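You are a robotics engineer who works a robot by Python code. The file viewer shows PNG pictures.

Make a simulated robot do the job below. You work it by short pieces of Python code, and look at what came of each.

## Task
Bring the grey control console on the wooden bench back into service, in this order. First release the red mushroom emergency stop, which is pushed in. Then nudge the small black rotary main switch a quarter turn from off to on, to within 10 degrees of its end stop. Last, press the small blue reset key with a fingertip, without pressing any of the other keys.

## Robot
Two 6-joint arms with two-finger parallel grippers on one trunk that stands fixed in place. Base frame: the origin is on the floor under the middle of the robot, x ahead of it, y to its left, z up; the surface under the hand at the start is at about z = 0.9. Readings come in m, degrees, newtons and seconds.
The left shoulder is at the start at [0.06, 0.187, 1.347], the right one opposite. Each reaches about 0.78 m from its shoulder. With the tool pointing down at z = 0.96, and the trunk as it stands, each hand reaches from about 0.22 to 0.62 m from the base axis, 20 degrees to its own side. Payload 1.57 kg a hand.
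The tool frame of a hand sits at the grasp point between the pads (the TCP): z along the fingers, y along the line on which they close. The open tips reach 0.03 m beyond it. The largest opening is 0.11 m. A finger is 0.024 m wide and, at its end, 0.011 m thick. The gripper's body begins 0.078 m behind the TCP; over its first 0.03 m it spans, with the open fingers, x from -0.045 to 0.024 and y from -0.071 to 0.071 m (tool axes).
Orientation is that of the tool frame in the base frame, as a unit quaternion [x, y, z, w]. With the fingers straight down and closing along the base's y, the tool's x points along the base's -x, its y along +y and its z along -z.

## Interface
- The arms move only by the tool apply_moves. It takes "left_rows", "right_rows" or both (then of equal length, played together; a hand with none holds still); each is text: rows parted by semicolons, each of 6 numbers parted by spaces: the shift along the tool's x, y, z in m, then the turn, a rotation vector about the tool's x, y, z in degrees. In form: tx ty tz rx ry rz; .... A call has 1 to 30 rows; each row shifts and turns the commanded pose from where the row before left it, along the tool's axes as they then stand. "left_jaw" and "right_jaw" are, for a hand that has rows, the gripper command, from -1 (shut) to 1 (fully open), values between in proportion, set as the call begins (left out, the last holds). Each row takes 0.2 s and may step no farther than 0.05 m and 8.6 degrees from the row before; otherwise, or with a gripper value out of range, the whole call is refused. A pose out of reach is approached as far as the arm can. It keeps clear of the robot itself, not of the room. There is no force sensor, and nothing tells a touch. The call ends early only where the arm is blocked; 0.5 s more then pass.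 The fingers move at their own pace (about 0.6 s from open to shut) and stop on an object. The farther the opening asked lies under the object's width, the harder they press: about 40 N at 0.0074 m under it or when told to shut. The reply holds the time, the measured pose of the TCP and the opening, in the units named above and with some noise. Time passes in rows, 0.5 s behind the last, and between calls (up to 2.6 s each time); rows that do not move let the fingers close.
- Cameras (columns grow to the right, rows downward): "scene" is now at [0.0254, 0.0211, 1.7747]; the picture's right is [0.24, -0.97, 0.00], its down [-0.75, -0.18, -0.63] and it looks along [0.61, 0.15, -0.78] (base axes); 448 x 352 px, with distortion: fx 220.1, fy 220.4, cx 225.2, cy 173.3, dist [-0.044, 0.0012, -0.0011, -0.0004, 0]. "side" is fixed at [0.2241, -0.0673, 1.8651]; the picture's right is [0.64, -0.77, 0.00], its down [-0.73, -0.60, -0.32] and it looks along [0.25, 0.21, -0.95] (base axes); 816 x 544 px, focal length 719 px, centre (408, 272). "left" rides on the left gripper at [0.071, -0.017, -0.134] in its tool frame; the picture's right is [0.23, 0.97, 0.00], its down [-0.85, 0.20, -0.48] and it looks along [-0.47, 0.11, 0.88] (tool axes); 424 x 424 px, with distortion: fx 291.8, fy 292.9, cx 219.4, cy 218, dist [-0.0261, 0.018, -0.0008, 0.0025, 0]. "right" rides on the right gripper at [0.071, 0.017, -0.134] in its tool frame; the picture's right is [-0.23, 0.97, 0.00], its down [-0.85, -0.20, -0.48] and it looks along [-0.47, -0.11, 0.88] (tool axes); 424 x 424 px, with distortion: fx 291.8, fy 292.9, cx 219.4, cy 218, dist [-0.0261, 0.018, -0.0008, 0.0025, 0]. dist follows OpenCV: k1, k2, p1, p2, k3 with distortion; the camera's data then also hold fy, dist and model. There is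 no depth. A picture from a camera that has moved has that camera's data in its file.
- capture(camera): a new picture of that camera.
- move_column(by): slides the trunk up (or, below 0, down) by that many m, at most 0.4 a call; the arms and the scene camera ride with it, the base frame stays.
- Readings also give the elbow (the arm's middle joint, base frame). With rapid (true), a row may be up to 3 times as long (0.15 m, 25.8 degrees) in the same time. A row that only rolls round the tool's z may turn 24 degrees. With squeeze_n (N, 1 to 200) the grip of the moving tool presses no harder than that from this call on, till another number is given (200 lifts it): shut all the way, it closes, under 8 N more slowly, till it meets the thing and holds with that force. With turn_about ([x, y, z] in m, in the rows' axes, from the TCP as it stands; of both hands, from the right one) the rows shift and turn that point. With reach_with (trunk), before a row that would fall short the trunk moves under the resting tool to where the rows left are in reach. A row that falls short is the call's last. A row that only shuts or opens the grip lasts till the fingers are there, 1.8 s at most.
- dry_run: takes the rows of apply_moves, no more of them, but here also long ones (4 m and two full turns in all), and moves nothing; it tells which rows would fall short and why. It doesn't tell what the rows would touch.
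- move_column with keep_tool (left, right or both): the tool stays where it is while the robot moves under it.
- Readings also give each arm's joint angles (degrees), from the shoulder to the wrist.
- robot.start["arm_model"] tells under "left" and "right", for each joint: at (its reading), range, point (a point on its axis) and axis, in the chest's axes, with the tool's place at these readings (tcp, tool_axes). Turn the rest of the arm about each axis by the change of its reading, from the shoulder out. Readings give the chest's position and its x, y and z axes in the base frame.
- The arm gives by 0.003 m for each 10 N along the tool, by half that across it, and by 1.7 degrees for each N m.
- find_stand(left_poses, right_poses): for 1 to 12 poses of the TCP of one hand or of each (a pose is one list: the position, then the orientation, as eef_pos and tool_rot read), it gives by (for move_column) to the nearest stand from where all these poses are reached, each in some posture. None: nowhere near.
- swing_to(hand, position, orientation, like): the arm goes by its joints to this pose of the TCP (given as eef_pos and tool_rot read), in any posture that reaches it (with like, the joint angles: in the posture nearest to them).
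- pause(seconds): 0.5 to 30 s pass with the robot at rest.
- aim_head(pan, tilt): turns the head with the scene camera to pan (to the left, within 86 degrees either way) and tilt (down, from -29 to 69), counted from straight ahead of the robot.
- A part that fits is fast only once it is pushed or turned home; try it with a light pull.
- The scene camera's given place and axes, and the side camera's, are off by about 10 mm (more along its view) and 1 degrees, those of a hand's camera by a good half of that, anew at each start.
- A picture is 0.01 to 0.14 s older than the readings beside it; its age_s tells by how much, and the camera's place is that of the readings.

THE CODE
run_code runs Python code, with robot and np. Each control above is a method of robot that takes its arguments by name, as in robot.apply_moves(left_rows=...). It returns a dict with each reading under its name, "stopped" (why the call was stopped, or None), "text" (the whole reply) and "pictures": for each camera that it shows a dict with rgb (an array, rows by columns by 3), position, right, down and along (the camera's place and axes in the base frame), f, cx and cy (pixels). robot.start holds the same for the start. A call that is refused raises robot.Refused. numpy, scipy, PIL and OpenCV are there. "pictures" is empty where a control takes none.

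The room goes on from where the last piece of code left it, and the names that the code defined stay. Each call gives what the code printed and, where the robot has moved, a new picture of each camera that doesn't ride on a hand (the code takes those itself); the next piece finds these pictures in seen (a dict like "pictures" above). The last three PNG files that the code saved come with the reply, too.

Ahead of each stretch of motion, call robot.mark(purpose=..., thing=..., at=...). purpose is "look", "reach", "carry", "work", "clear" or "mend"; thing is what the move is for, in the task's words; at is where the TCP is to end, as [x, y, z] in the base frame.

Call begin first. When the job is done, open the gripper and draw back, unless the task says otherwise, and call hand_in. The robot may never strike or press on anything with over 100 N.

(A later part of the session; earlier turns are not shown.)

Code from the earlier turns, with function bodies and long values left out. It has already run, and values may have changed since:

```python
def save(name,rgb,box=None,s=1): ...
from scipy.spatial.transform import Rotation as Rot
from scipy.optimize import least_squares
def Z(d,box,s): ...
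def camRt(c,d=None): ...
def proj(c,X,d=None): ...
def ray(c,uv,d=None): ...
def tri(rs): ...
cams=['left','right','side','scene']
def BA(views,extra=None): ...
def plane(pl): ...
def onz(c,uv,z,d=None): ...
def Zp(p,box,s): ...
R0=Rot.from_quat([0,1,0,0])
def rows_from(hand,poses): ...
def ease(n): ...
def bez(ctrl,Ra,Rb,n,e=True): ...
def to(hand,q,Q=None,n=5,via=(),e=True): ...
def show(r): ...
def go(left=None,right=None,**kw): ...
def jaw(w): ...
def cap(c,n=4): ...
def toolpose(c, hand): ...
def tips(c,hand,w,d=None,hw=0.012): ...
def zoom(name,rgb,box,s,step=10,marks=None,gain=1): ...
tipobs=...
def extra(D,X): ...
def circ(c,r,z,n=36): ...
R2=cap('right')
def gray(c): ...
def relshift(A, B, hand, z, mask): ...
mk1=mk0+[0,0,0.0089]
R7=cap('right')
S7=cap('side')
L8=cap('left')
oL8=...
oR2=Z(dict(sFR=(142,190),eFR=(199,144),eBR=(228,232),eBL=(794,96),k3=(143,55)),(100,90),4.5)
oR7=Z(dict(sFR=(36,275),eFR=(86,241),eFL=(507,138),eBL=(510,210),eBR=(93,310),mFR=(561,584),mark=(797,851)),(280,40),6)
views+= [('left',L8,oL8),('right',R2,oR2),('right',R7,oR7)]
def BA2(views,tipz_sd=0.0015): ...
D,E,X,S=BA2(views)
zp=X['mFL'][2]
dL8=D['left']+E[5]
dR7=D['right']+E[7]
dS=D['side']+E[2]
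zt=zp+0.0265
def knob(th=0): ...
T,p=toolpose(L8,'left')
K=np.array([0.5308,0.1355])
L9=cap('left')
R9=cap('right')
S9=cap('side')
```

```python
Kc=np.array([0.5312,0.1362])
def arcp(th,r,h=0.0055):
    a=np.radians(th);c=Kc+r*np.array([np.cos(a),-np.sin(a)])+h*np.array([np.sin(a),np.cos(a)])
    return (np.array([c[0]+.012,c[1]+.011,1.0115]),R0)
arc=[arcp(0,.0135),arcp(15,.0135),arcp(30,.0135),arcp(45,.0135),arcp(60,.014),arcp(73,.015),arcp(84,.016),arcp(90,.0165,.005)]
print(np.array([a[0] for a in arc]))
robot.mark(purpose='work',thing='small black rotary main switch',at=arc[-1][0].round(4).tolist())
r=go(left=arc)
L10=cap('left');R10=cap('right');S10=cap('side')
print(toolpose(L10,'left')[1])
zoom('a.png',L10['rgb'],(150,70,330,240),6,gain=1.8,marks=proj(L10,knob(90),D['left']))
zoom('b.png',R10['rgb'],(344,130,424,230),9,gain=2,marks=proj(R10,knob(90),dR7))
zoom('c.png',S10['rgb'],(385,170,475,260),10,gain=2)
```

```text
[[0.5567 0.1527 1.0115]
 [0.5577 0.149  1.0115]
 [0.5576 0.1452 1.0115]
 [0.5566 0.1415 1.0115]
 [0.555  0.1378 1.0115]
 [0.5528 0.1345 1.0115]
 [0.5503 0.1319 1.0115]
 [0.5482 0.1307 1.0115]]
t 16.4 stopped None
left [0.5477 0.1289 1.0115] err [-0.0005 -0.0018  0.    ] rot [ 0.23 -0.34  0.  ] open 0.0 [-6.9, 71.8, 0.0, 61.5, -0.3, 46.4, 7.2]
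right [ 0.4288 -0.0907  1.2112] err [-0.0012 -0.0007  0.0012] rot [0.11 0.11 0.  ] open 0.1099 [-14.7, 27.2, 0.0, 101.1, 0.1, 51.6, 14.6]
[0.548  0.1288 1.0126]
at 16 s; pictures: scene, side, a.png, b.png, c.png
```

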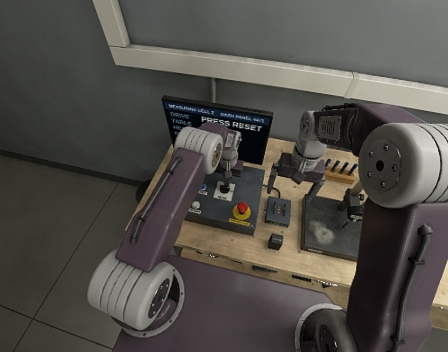

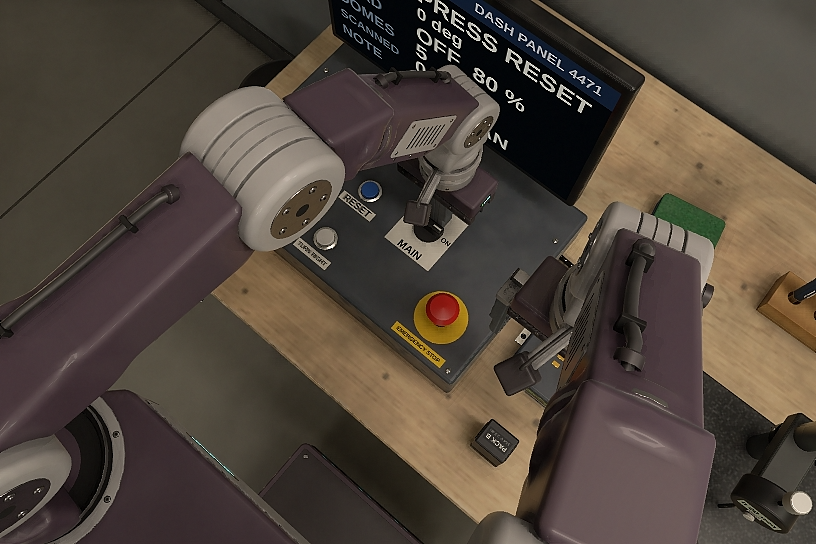

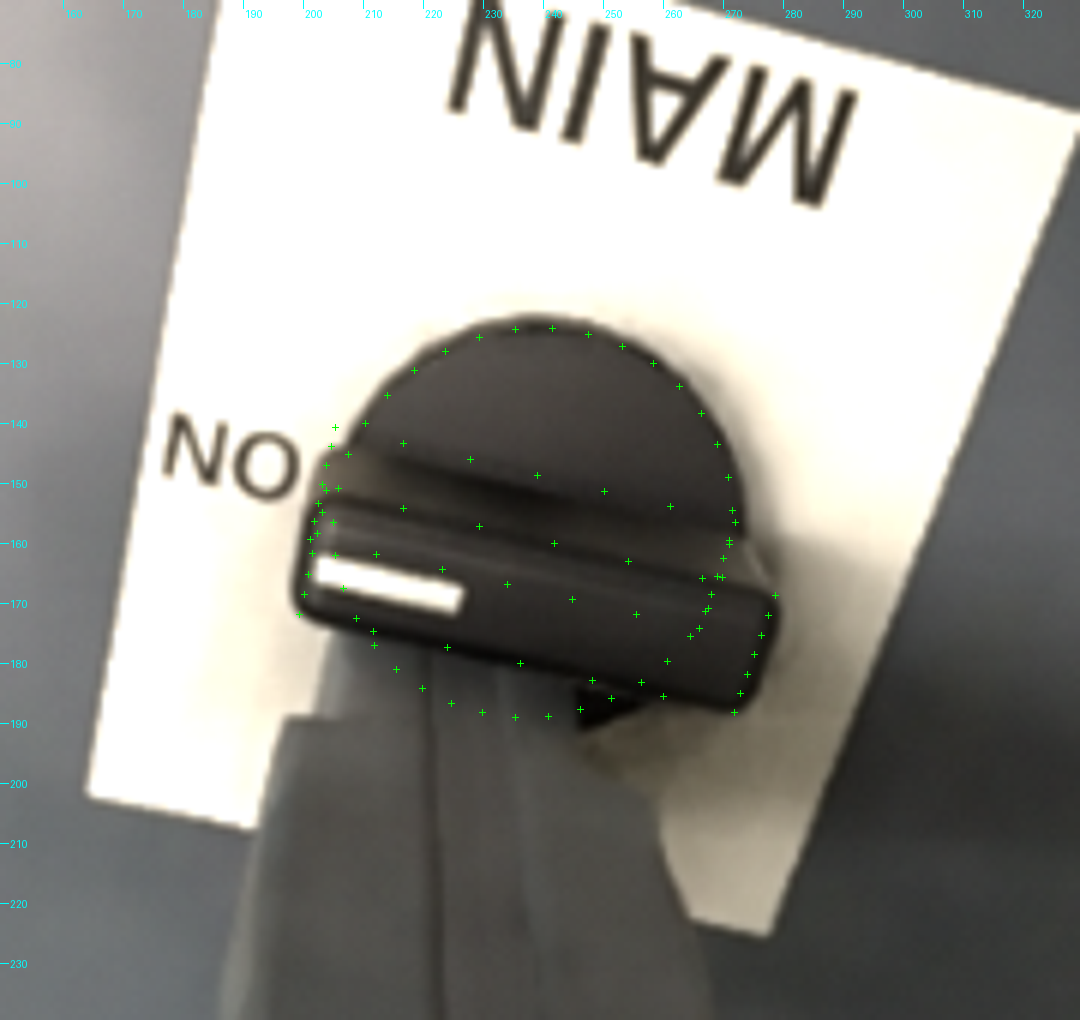

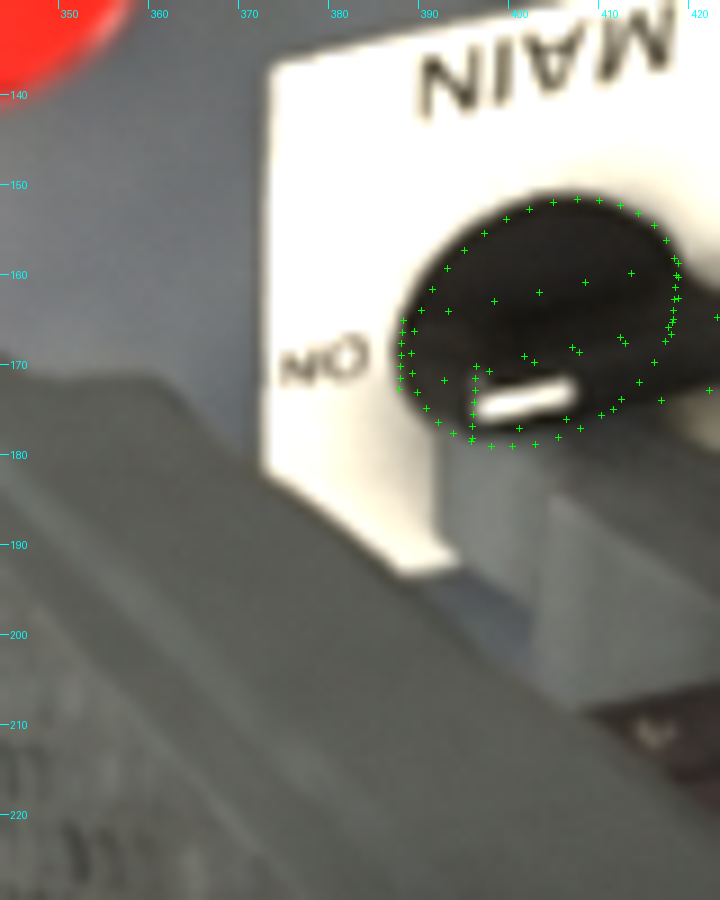

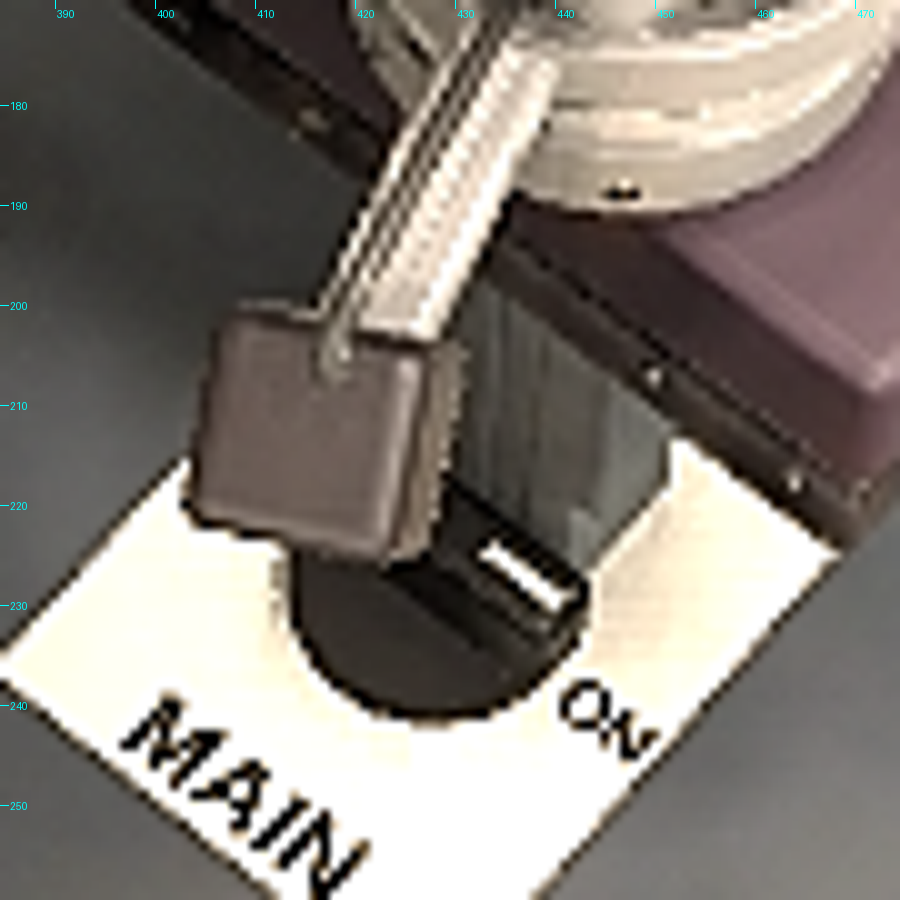

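```python
robot.mark(purpose='reach',thing='small blue reset key',at=[0.5225,0.231,1.007])
pth=[(np.array(p),R0) for p in [[0.552,0.131,1.019],[0.552,0.136,1.040],[0.546,0.158,1.053],[0.535,0.190,1.053],[0.526,0.218,1.044],[0.523,0.230,1.033],[0.5225,0.2305,1.027]]]
r=go(left=pth)
L11=cap('left');R11=cap('right');S11=cap('side')
print(toolpose(L11,'left')[1])
kb=X['blue']
zoom('a.png',L11['rgb'],(0,20,424,270),3.3,step=20,gain=1.4,marks=proj(L11,np.vstack([knob(90),circ(kb,.0115,kb[2]),circ(kb,.016,zp+.002)]),D['left']))
zoom('b.png',R11['rgb'],(344,130,424,230),9,gain=2,marks=proj(R11,knob(90),dR7))
zoom('c.png',S11['rgb'],(335,150,475,280),7,gain=1.6)
```

```text
t 18.3 stopped None
left [0.5212 0.2281 1.027 ] err [-0.0013 -0.0024  0.    ] rot [ 0.   -0.11  0.  ] open 0.0 [5.2, 64.1, 0.0, 75.4, 0.0, 40.3, -5.1]
right [ 0.4286 -0.0905  1.2114] err [-0.0014 -0.0005  0.0014] rot [0.11 0.11 0.  ] open 0.1099 [-14.7, 27.3, 0.0, 101.1, 0.1, 51.6, 14.5]
[0.5218 0.23   1.0277]
at 18 s; pictures: scene, side, a.png, b.png, c.png
```

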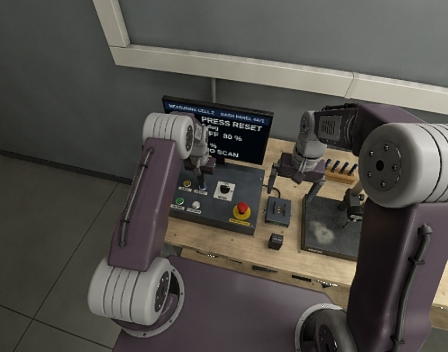

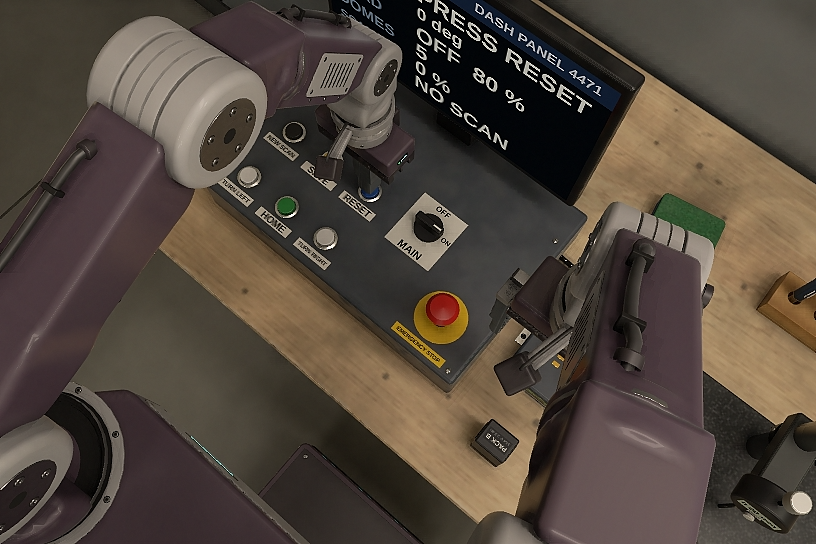

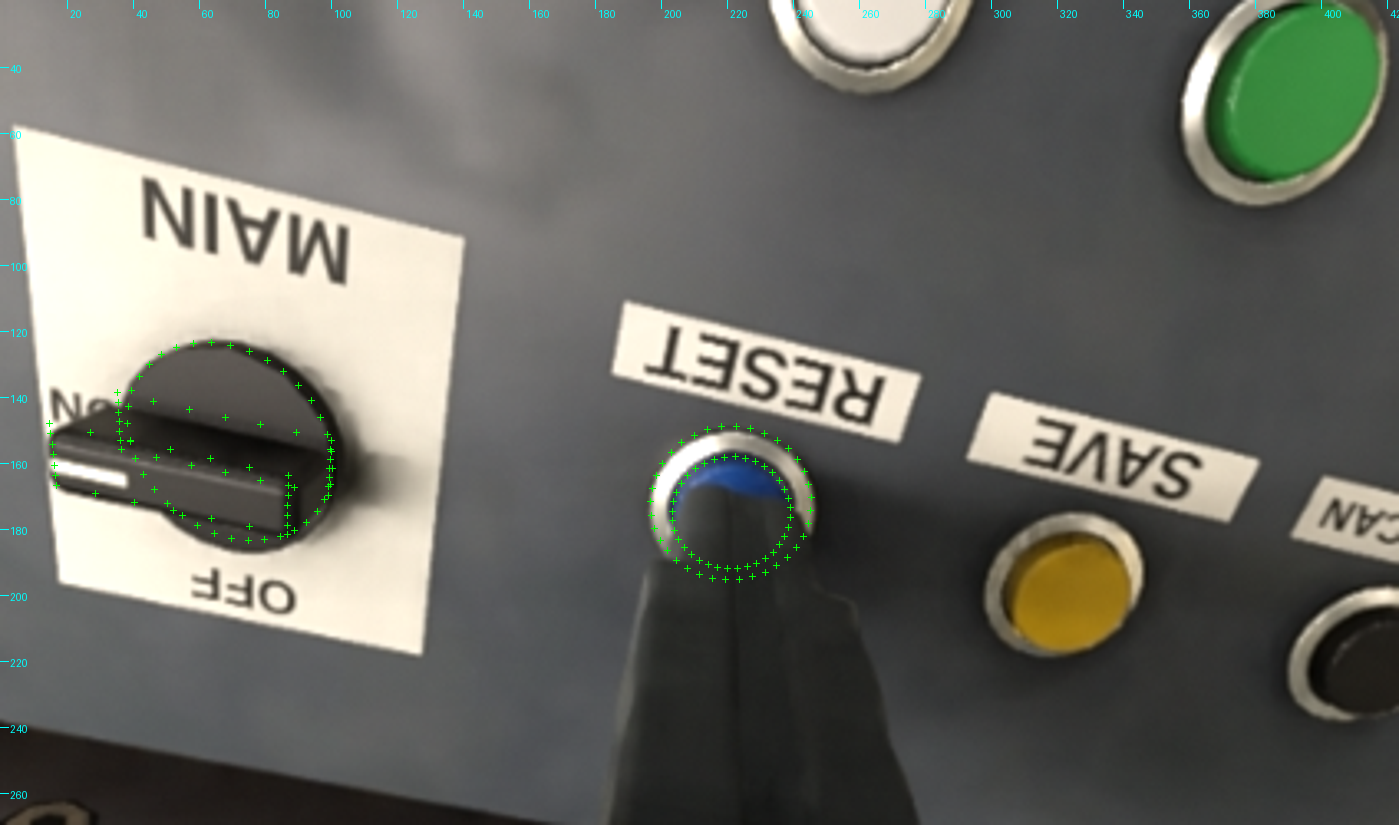

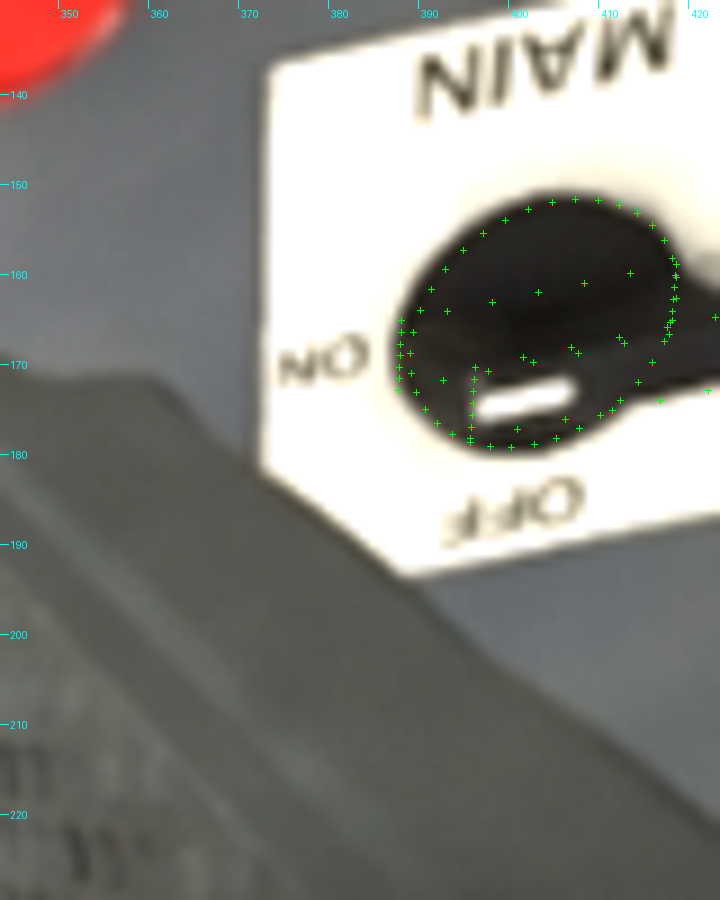

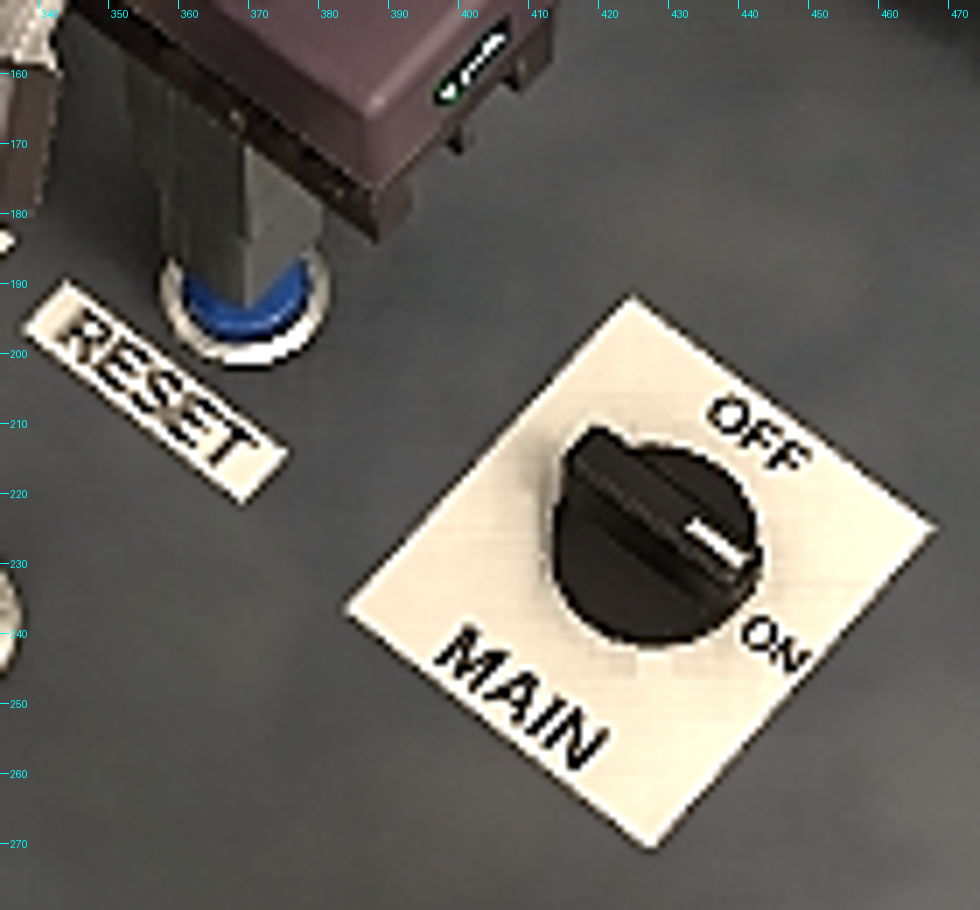

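```python
robot.mark(purpose='work',thing='small blue reset key',at=[0.5232,0.2312,1.0])
pth=[(np.array([0.5232,0.2312,z]),R0) for z in [1.018,1.009,1.0035,1.000]]
r=go(left=pth)
L12=cap('left');S12=cap('side')
print(toolpose(L12,'left')[1])
zoom('a.png',L12['rgb'],(150,110,310,240),6,gain=1.6)
zoom('c.png',S12['rgb'],(320,0,660,280),3.5,step=20,gain=1.4)
```

```text
t 19.3 stopped None
left [0.5225 0.2294 1.0098] err [-0.0007 -0.0018  0.0098] rot [ 0.23 -0.46 -0.11] open 0.0 [5.2, 67.8, 0.0, 72.4, -0.2, 39.5, -5.1]
right [ 0.4257 -0.0912  1.212 ] err [-0.0043 -0.0012  0.002 ] rot [ 0.11 -0.11  0.  ] open 0.1099 [-14.6, 27.6, 0.0, 100.8, 0.1, 51.7, 14.5]
[0.5216 0.2295 1.0105]
at 19 s; pictures: scene, side, a.png, c.png
```

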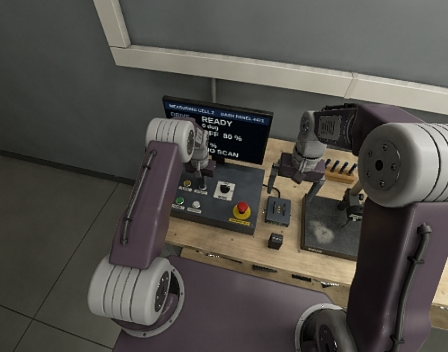

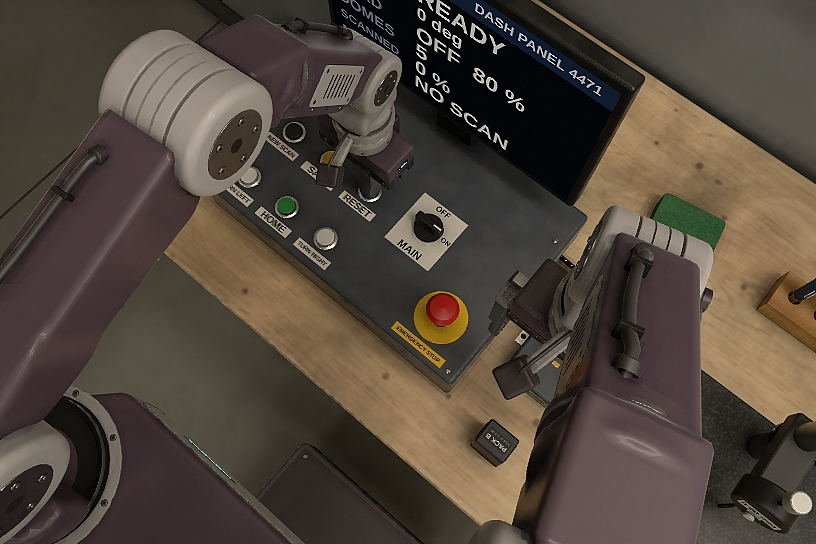

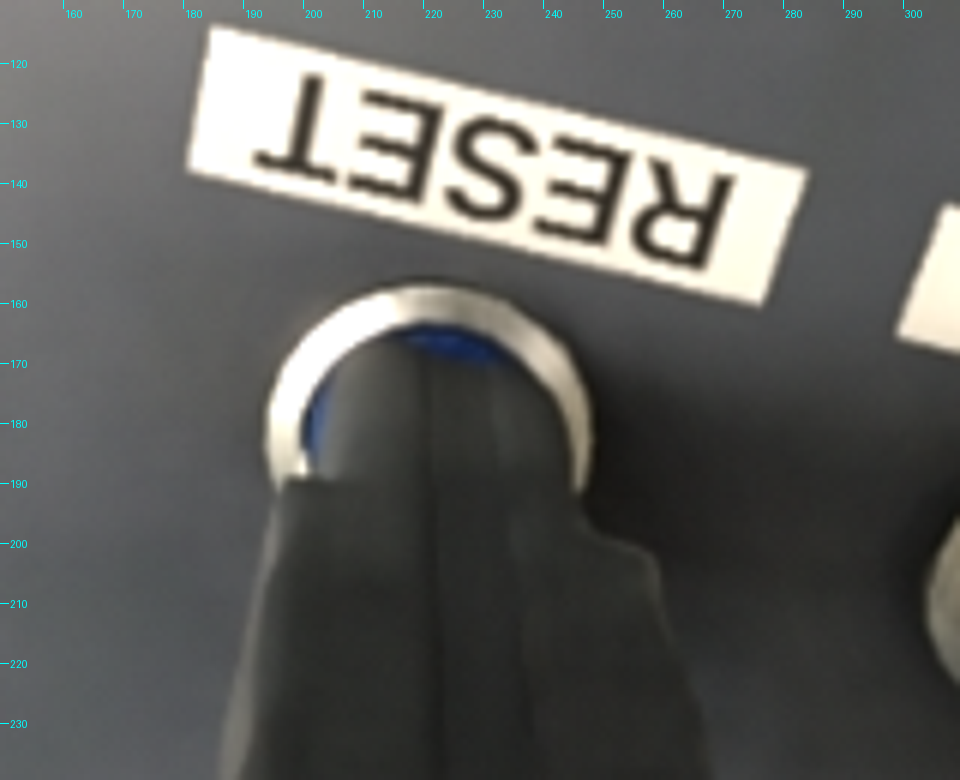

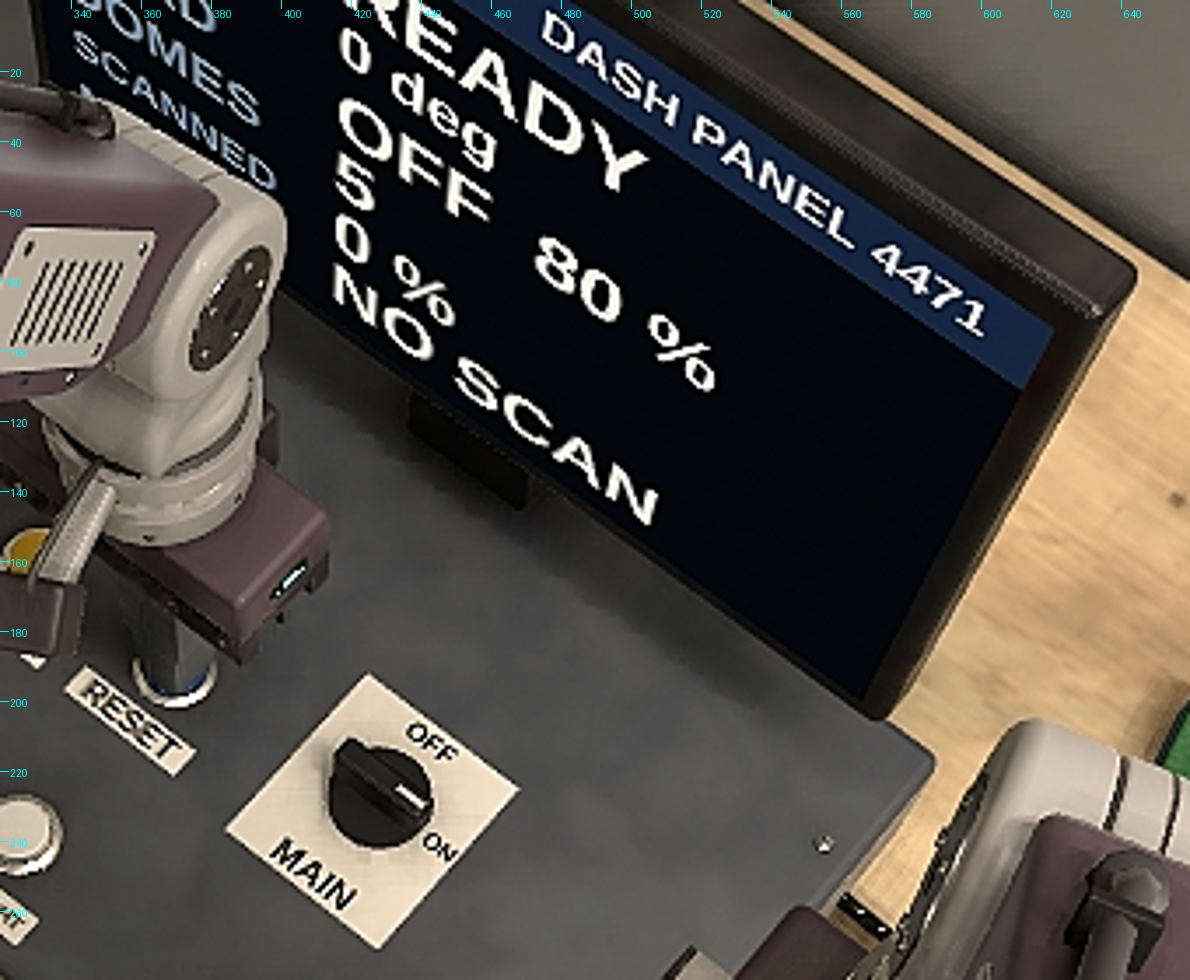

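```python
robot.mark(purpose='clear',thing='small blue reset key',at=[0.43,0.29,1.22])
r=go(left=[(np.array([0.5232,0.2312,z]),R0) for z in [1.02,1.05]])
r=go(left=to('left',[0.43,0.29,1.22],n=6,via=[[0.51,0.24,1.14]]),left_jaw=1)
L13=cap('left');R13=cap('right');S13=cap('side');C13=cap('scene')
zoom('a.png',S13['rgb'],(190,0,660,410),2.8,step=20,gain=1.3)
zoom('b.png',R13['rgb'],(280,40,424,220),6,gain=1.6,marks=proj(R13,np.vstack([knob(90),mk1]),dR7))
zoom('c.png',L13['rgb'],(0,0,424,300),3,step=20,gain=1.3)
```

```text
t 20.3 stopped None
left [0.5224 0.2295 1.0514] err [-0.0008 -0.0017  0.0014] rot [ 0.11 -0.23  0.  ] open 0.0 [5.3, 60.9, 0.0, 76.0, -0.1, 42.7, -5.2]
right [ 0.4278 -0.0894  1.2119] err [-0.0022  0.0006  0.0019] rot [0.11 0.   0.  ] open 0.1099 [-14.6, 27.4, 0.0, 101.0, 0.1, 51.7, 14.5]
t 22.5 stopped None
left [0.429  0.2902 1.2212] err [-0.001   0.0002  0.0012] rot [-0.11  0.    0.  ] open 0.11 [15.3, 26.8, 0.0, 99.4, 0.1, 53.8, -15.4]
right [ 0.4277 -0.0891  1.2118] err [-0.0023  0.0009  0.0018] rot [0.11 0.   0.  ] open 0.1099 [-14.6, 27.4, 0.0, 101.0, 0.1, 51.7, 14.5]
at 23 s; pictures: scene, side, a.png, b.png, c.png
```

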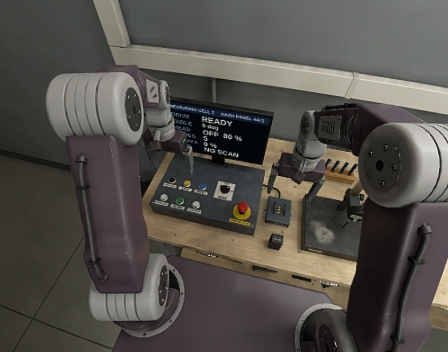

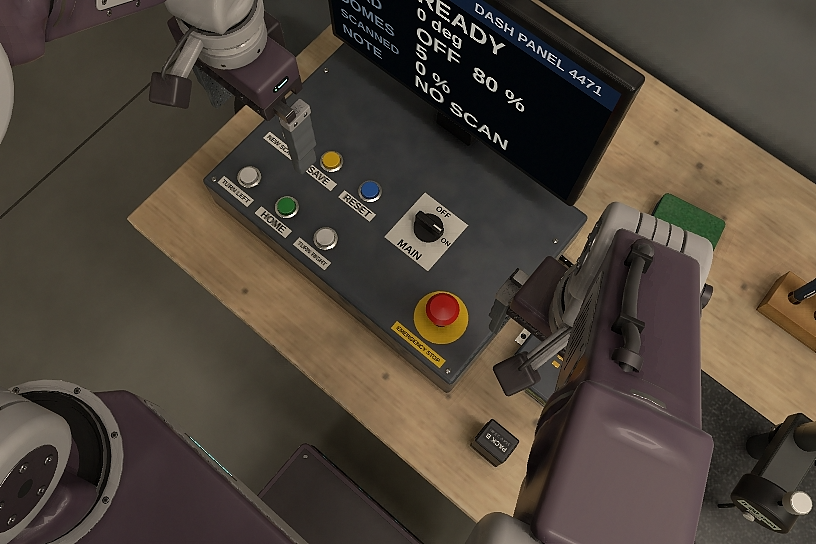

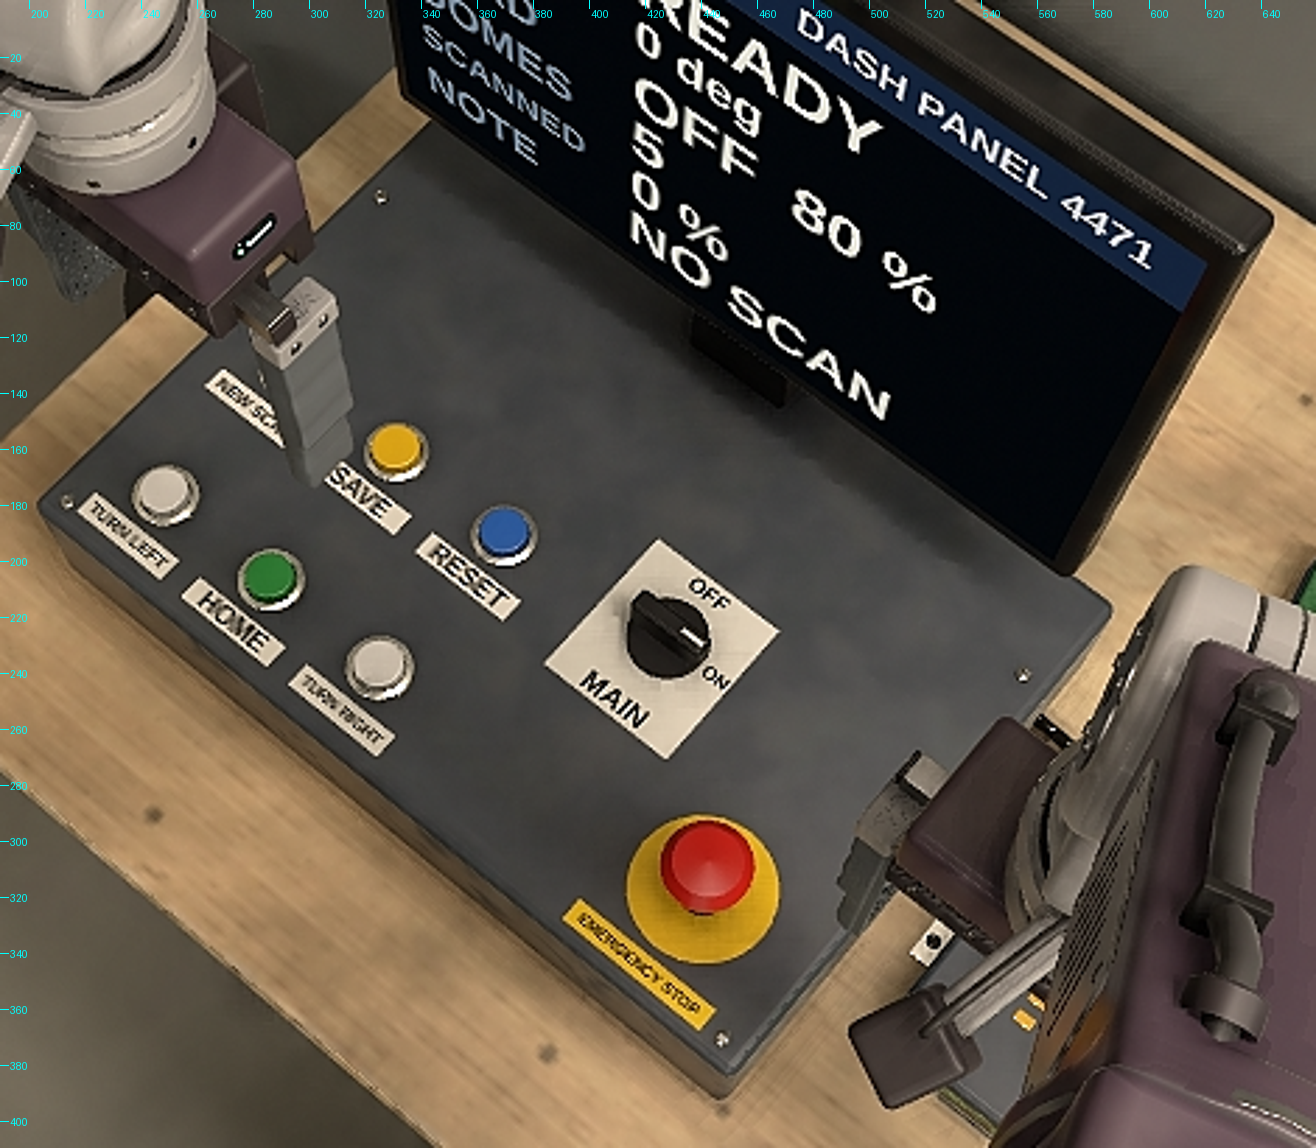

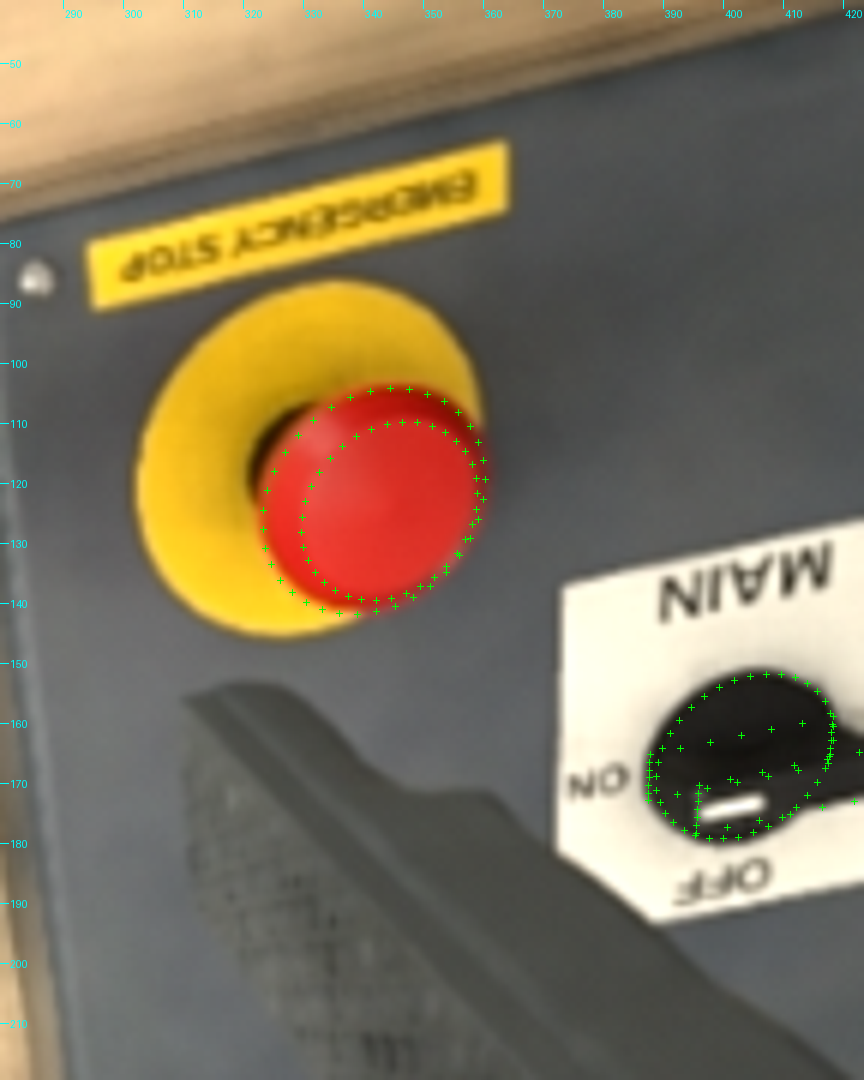

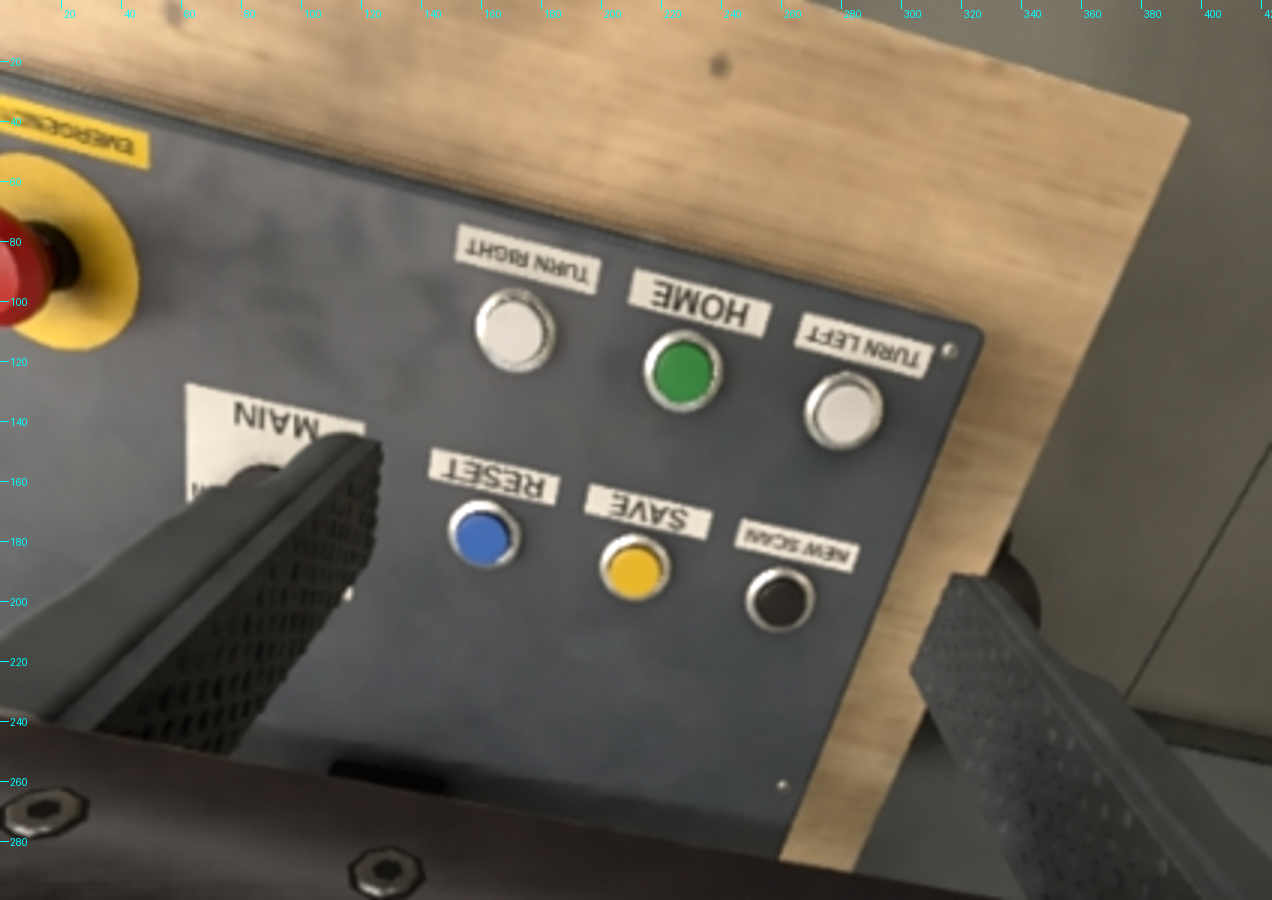

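Request:
hand_in()

```text
Handed in.
```

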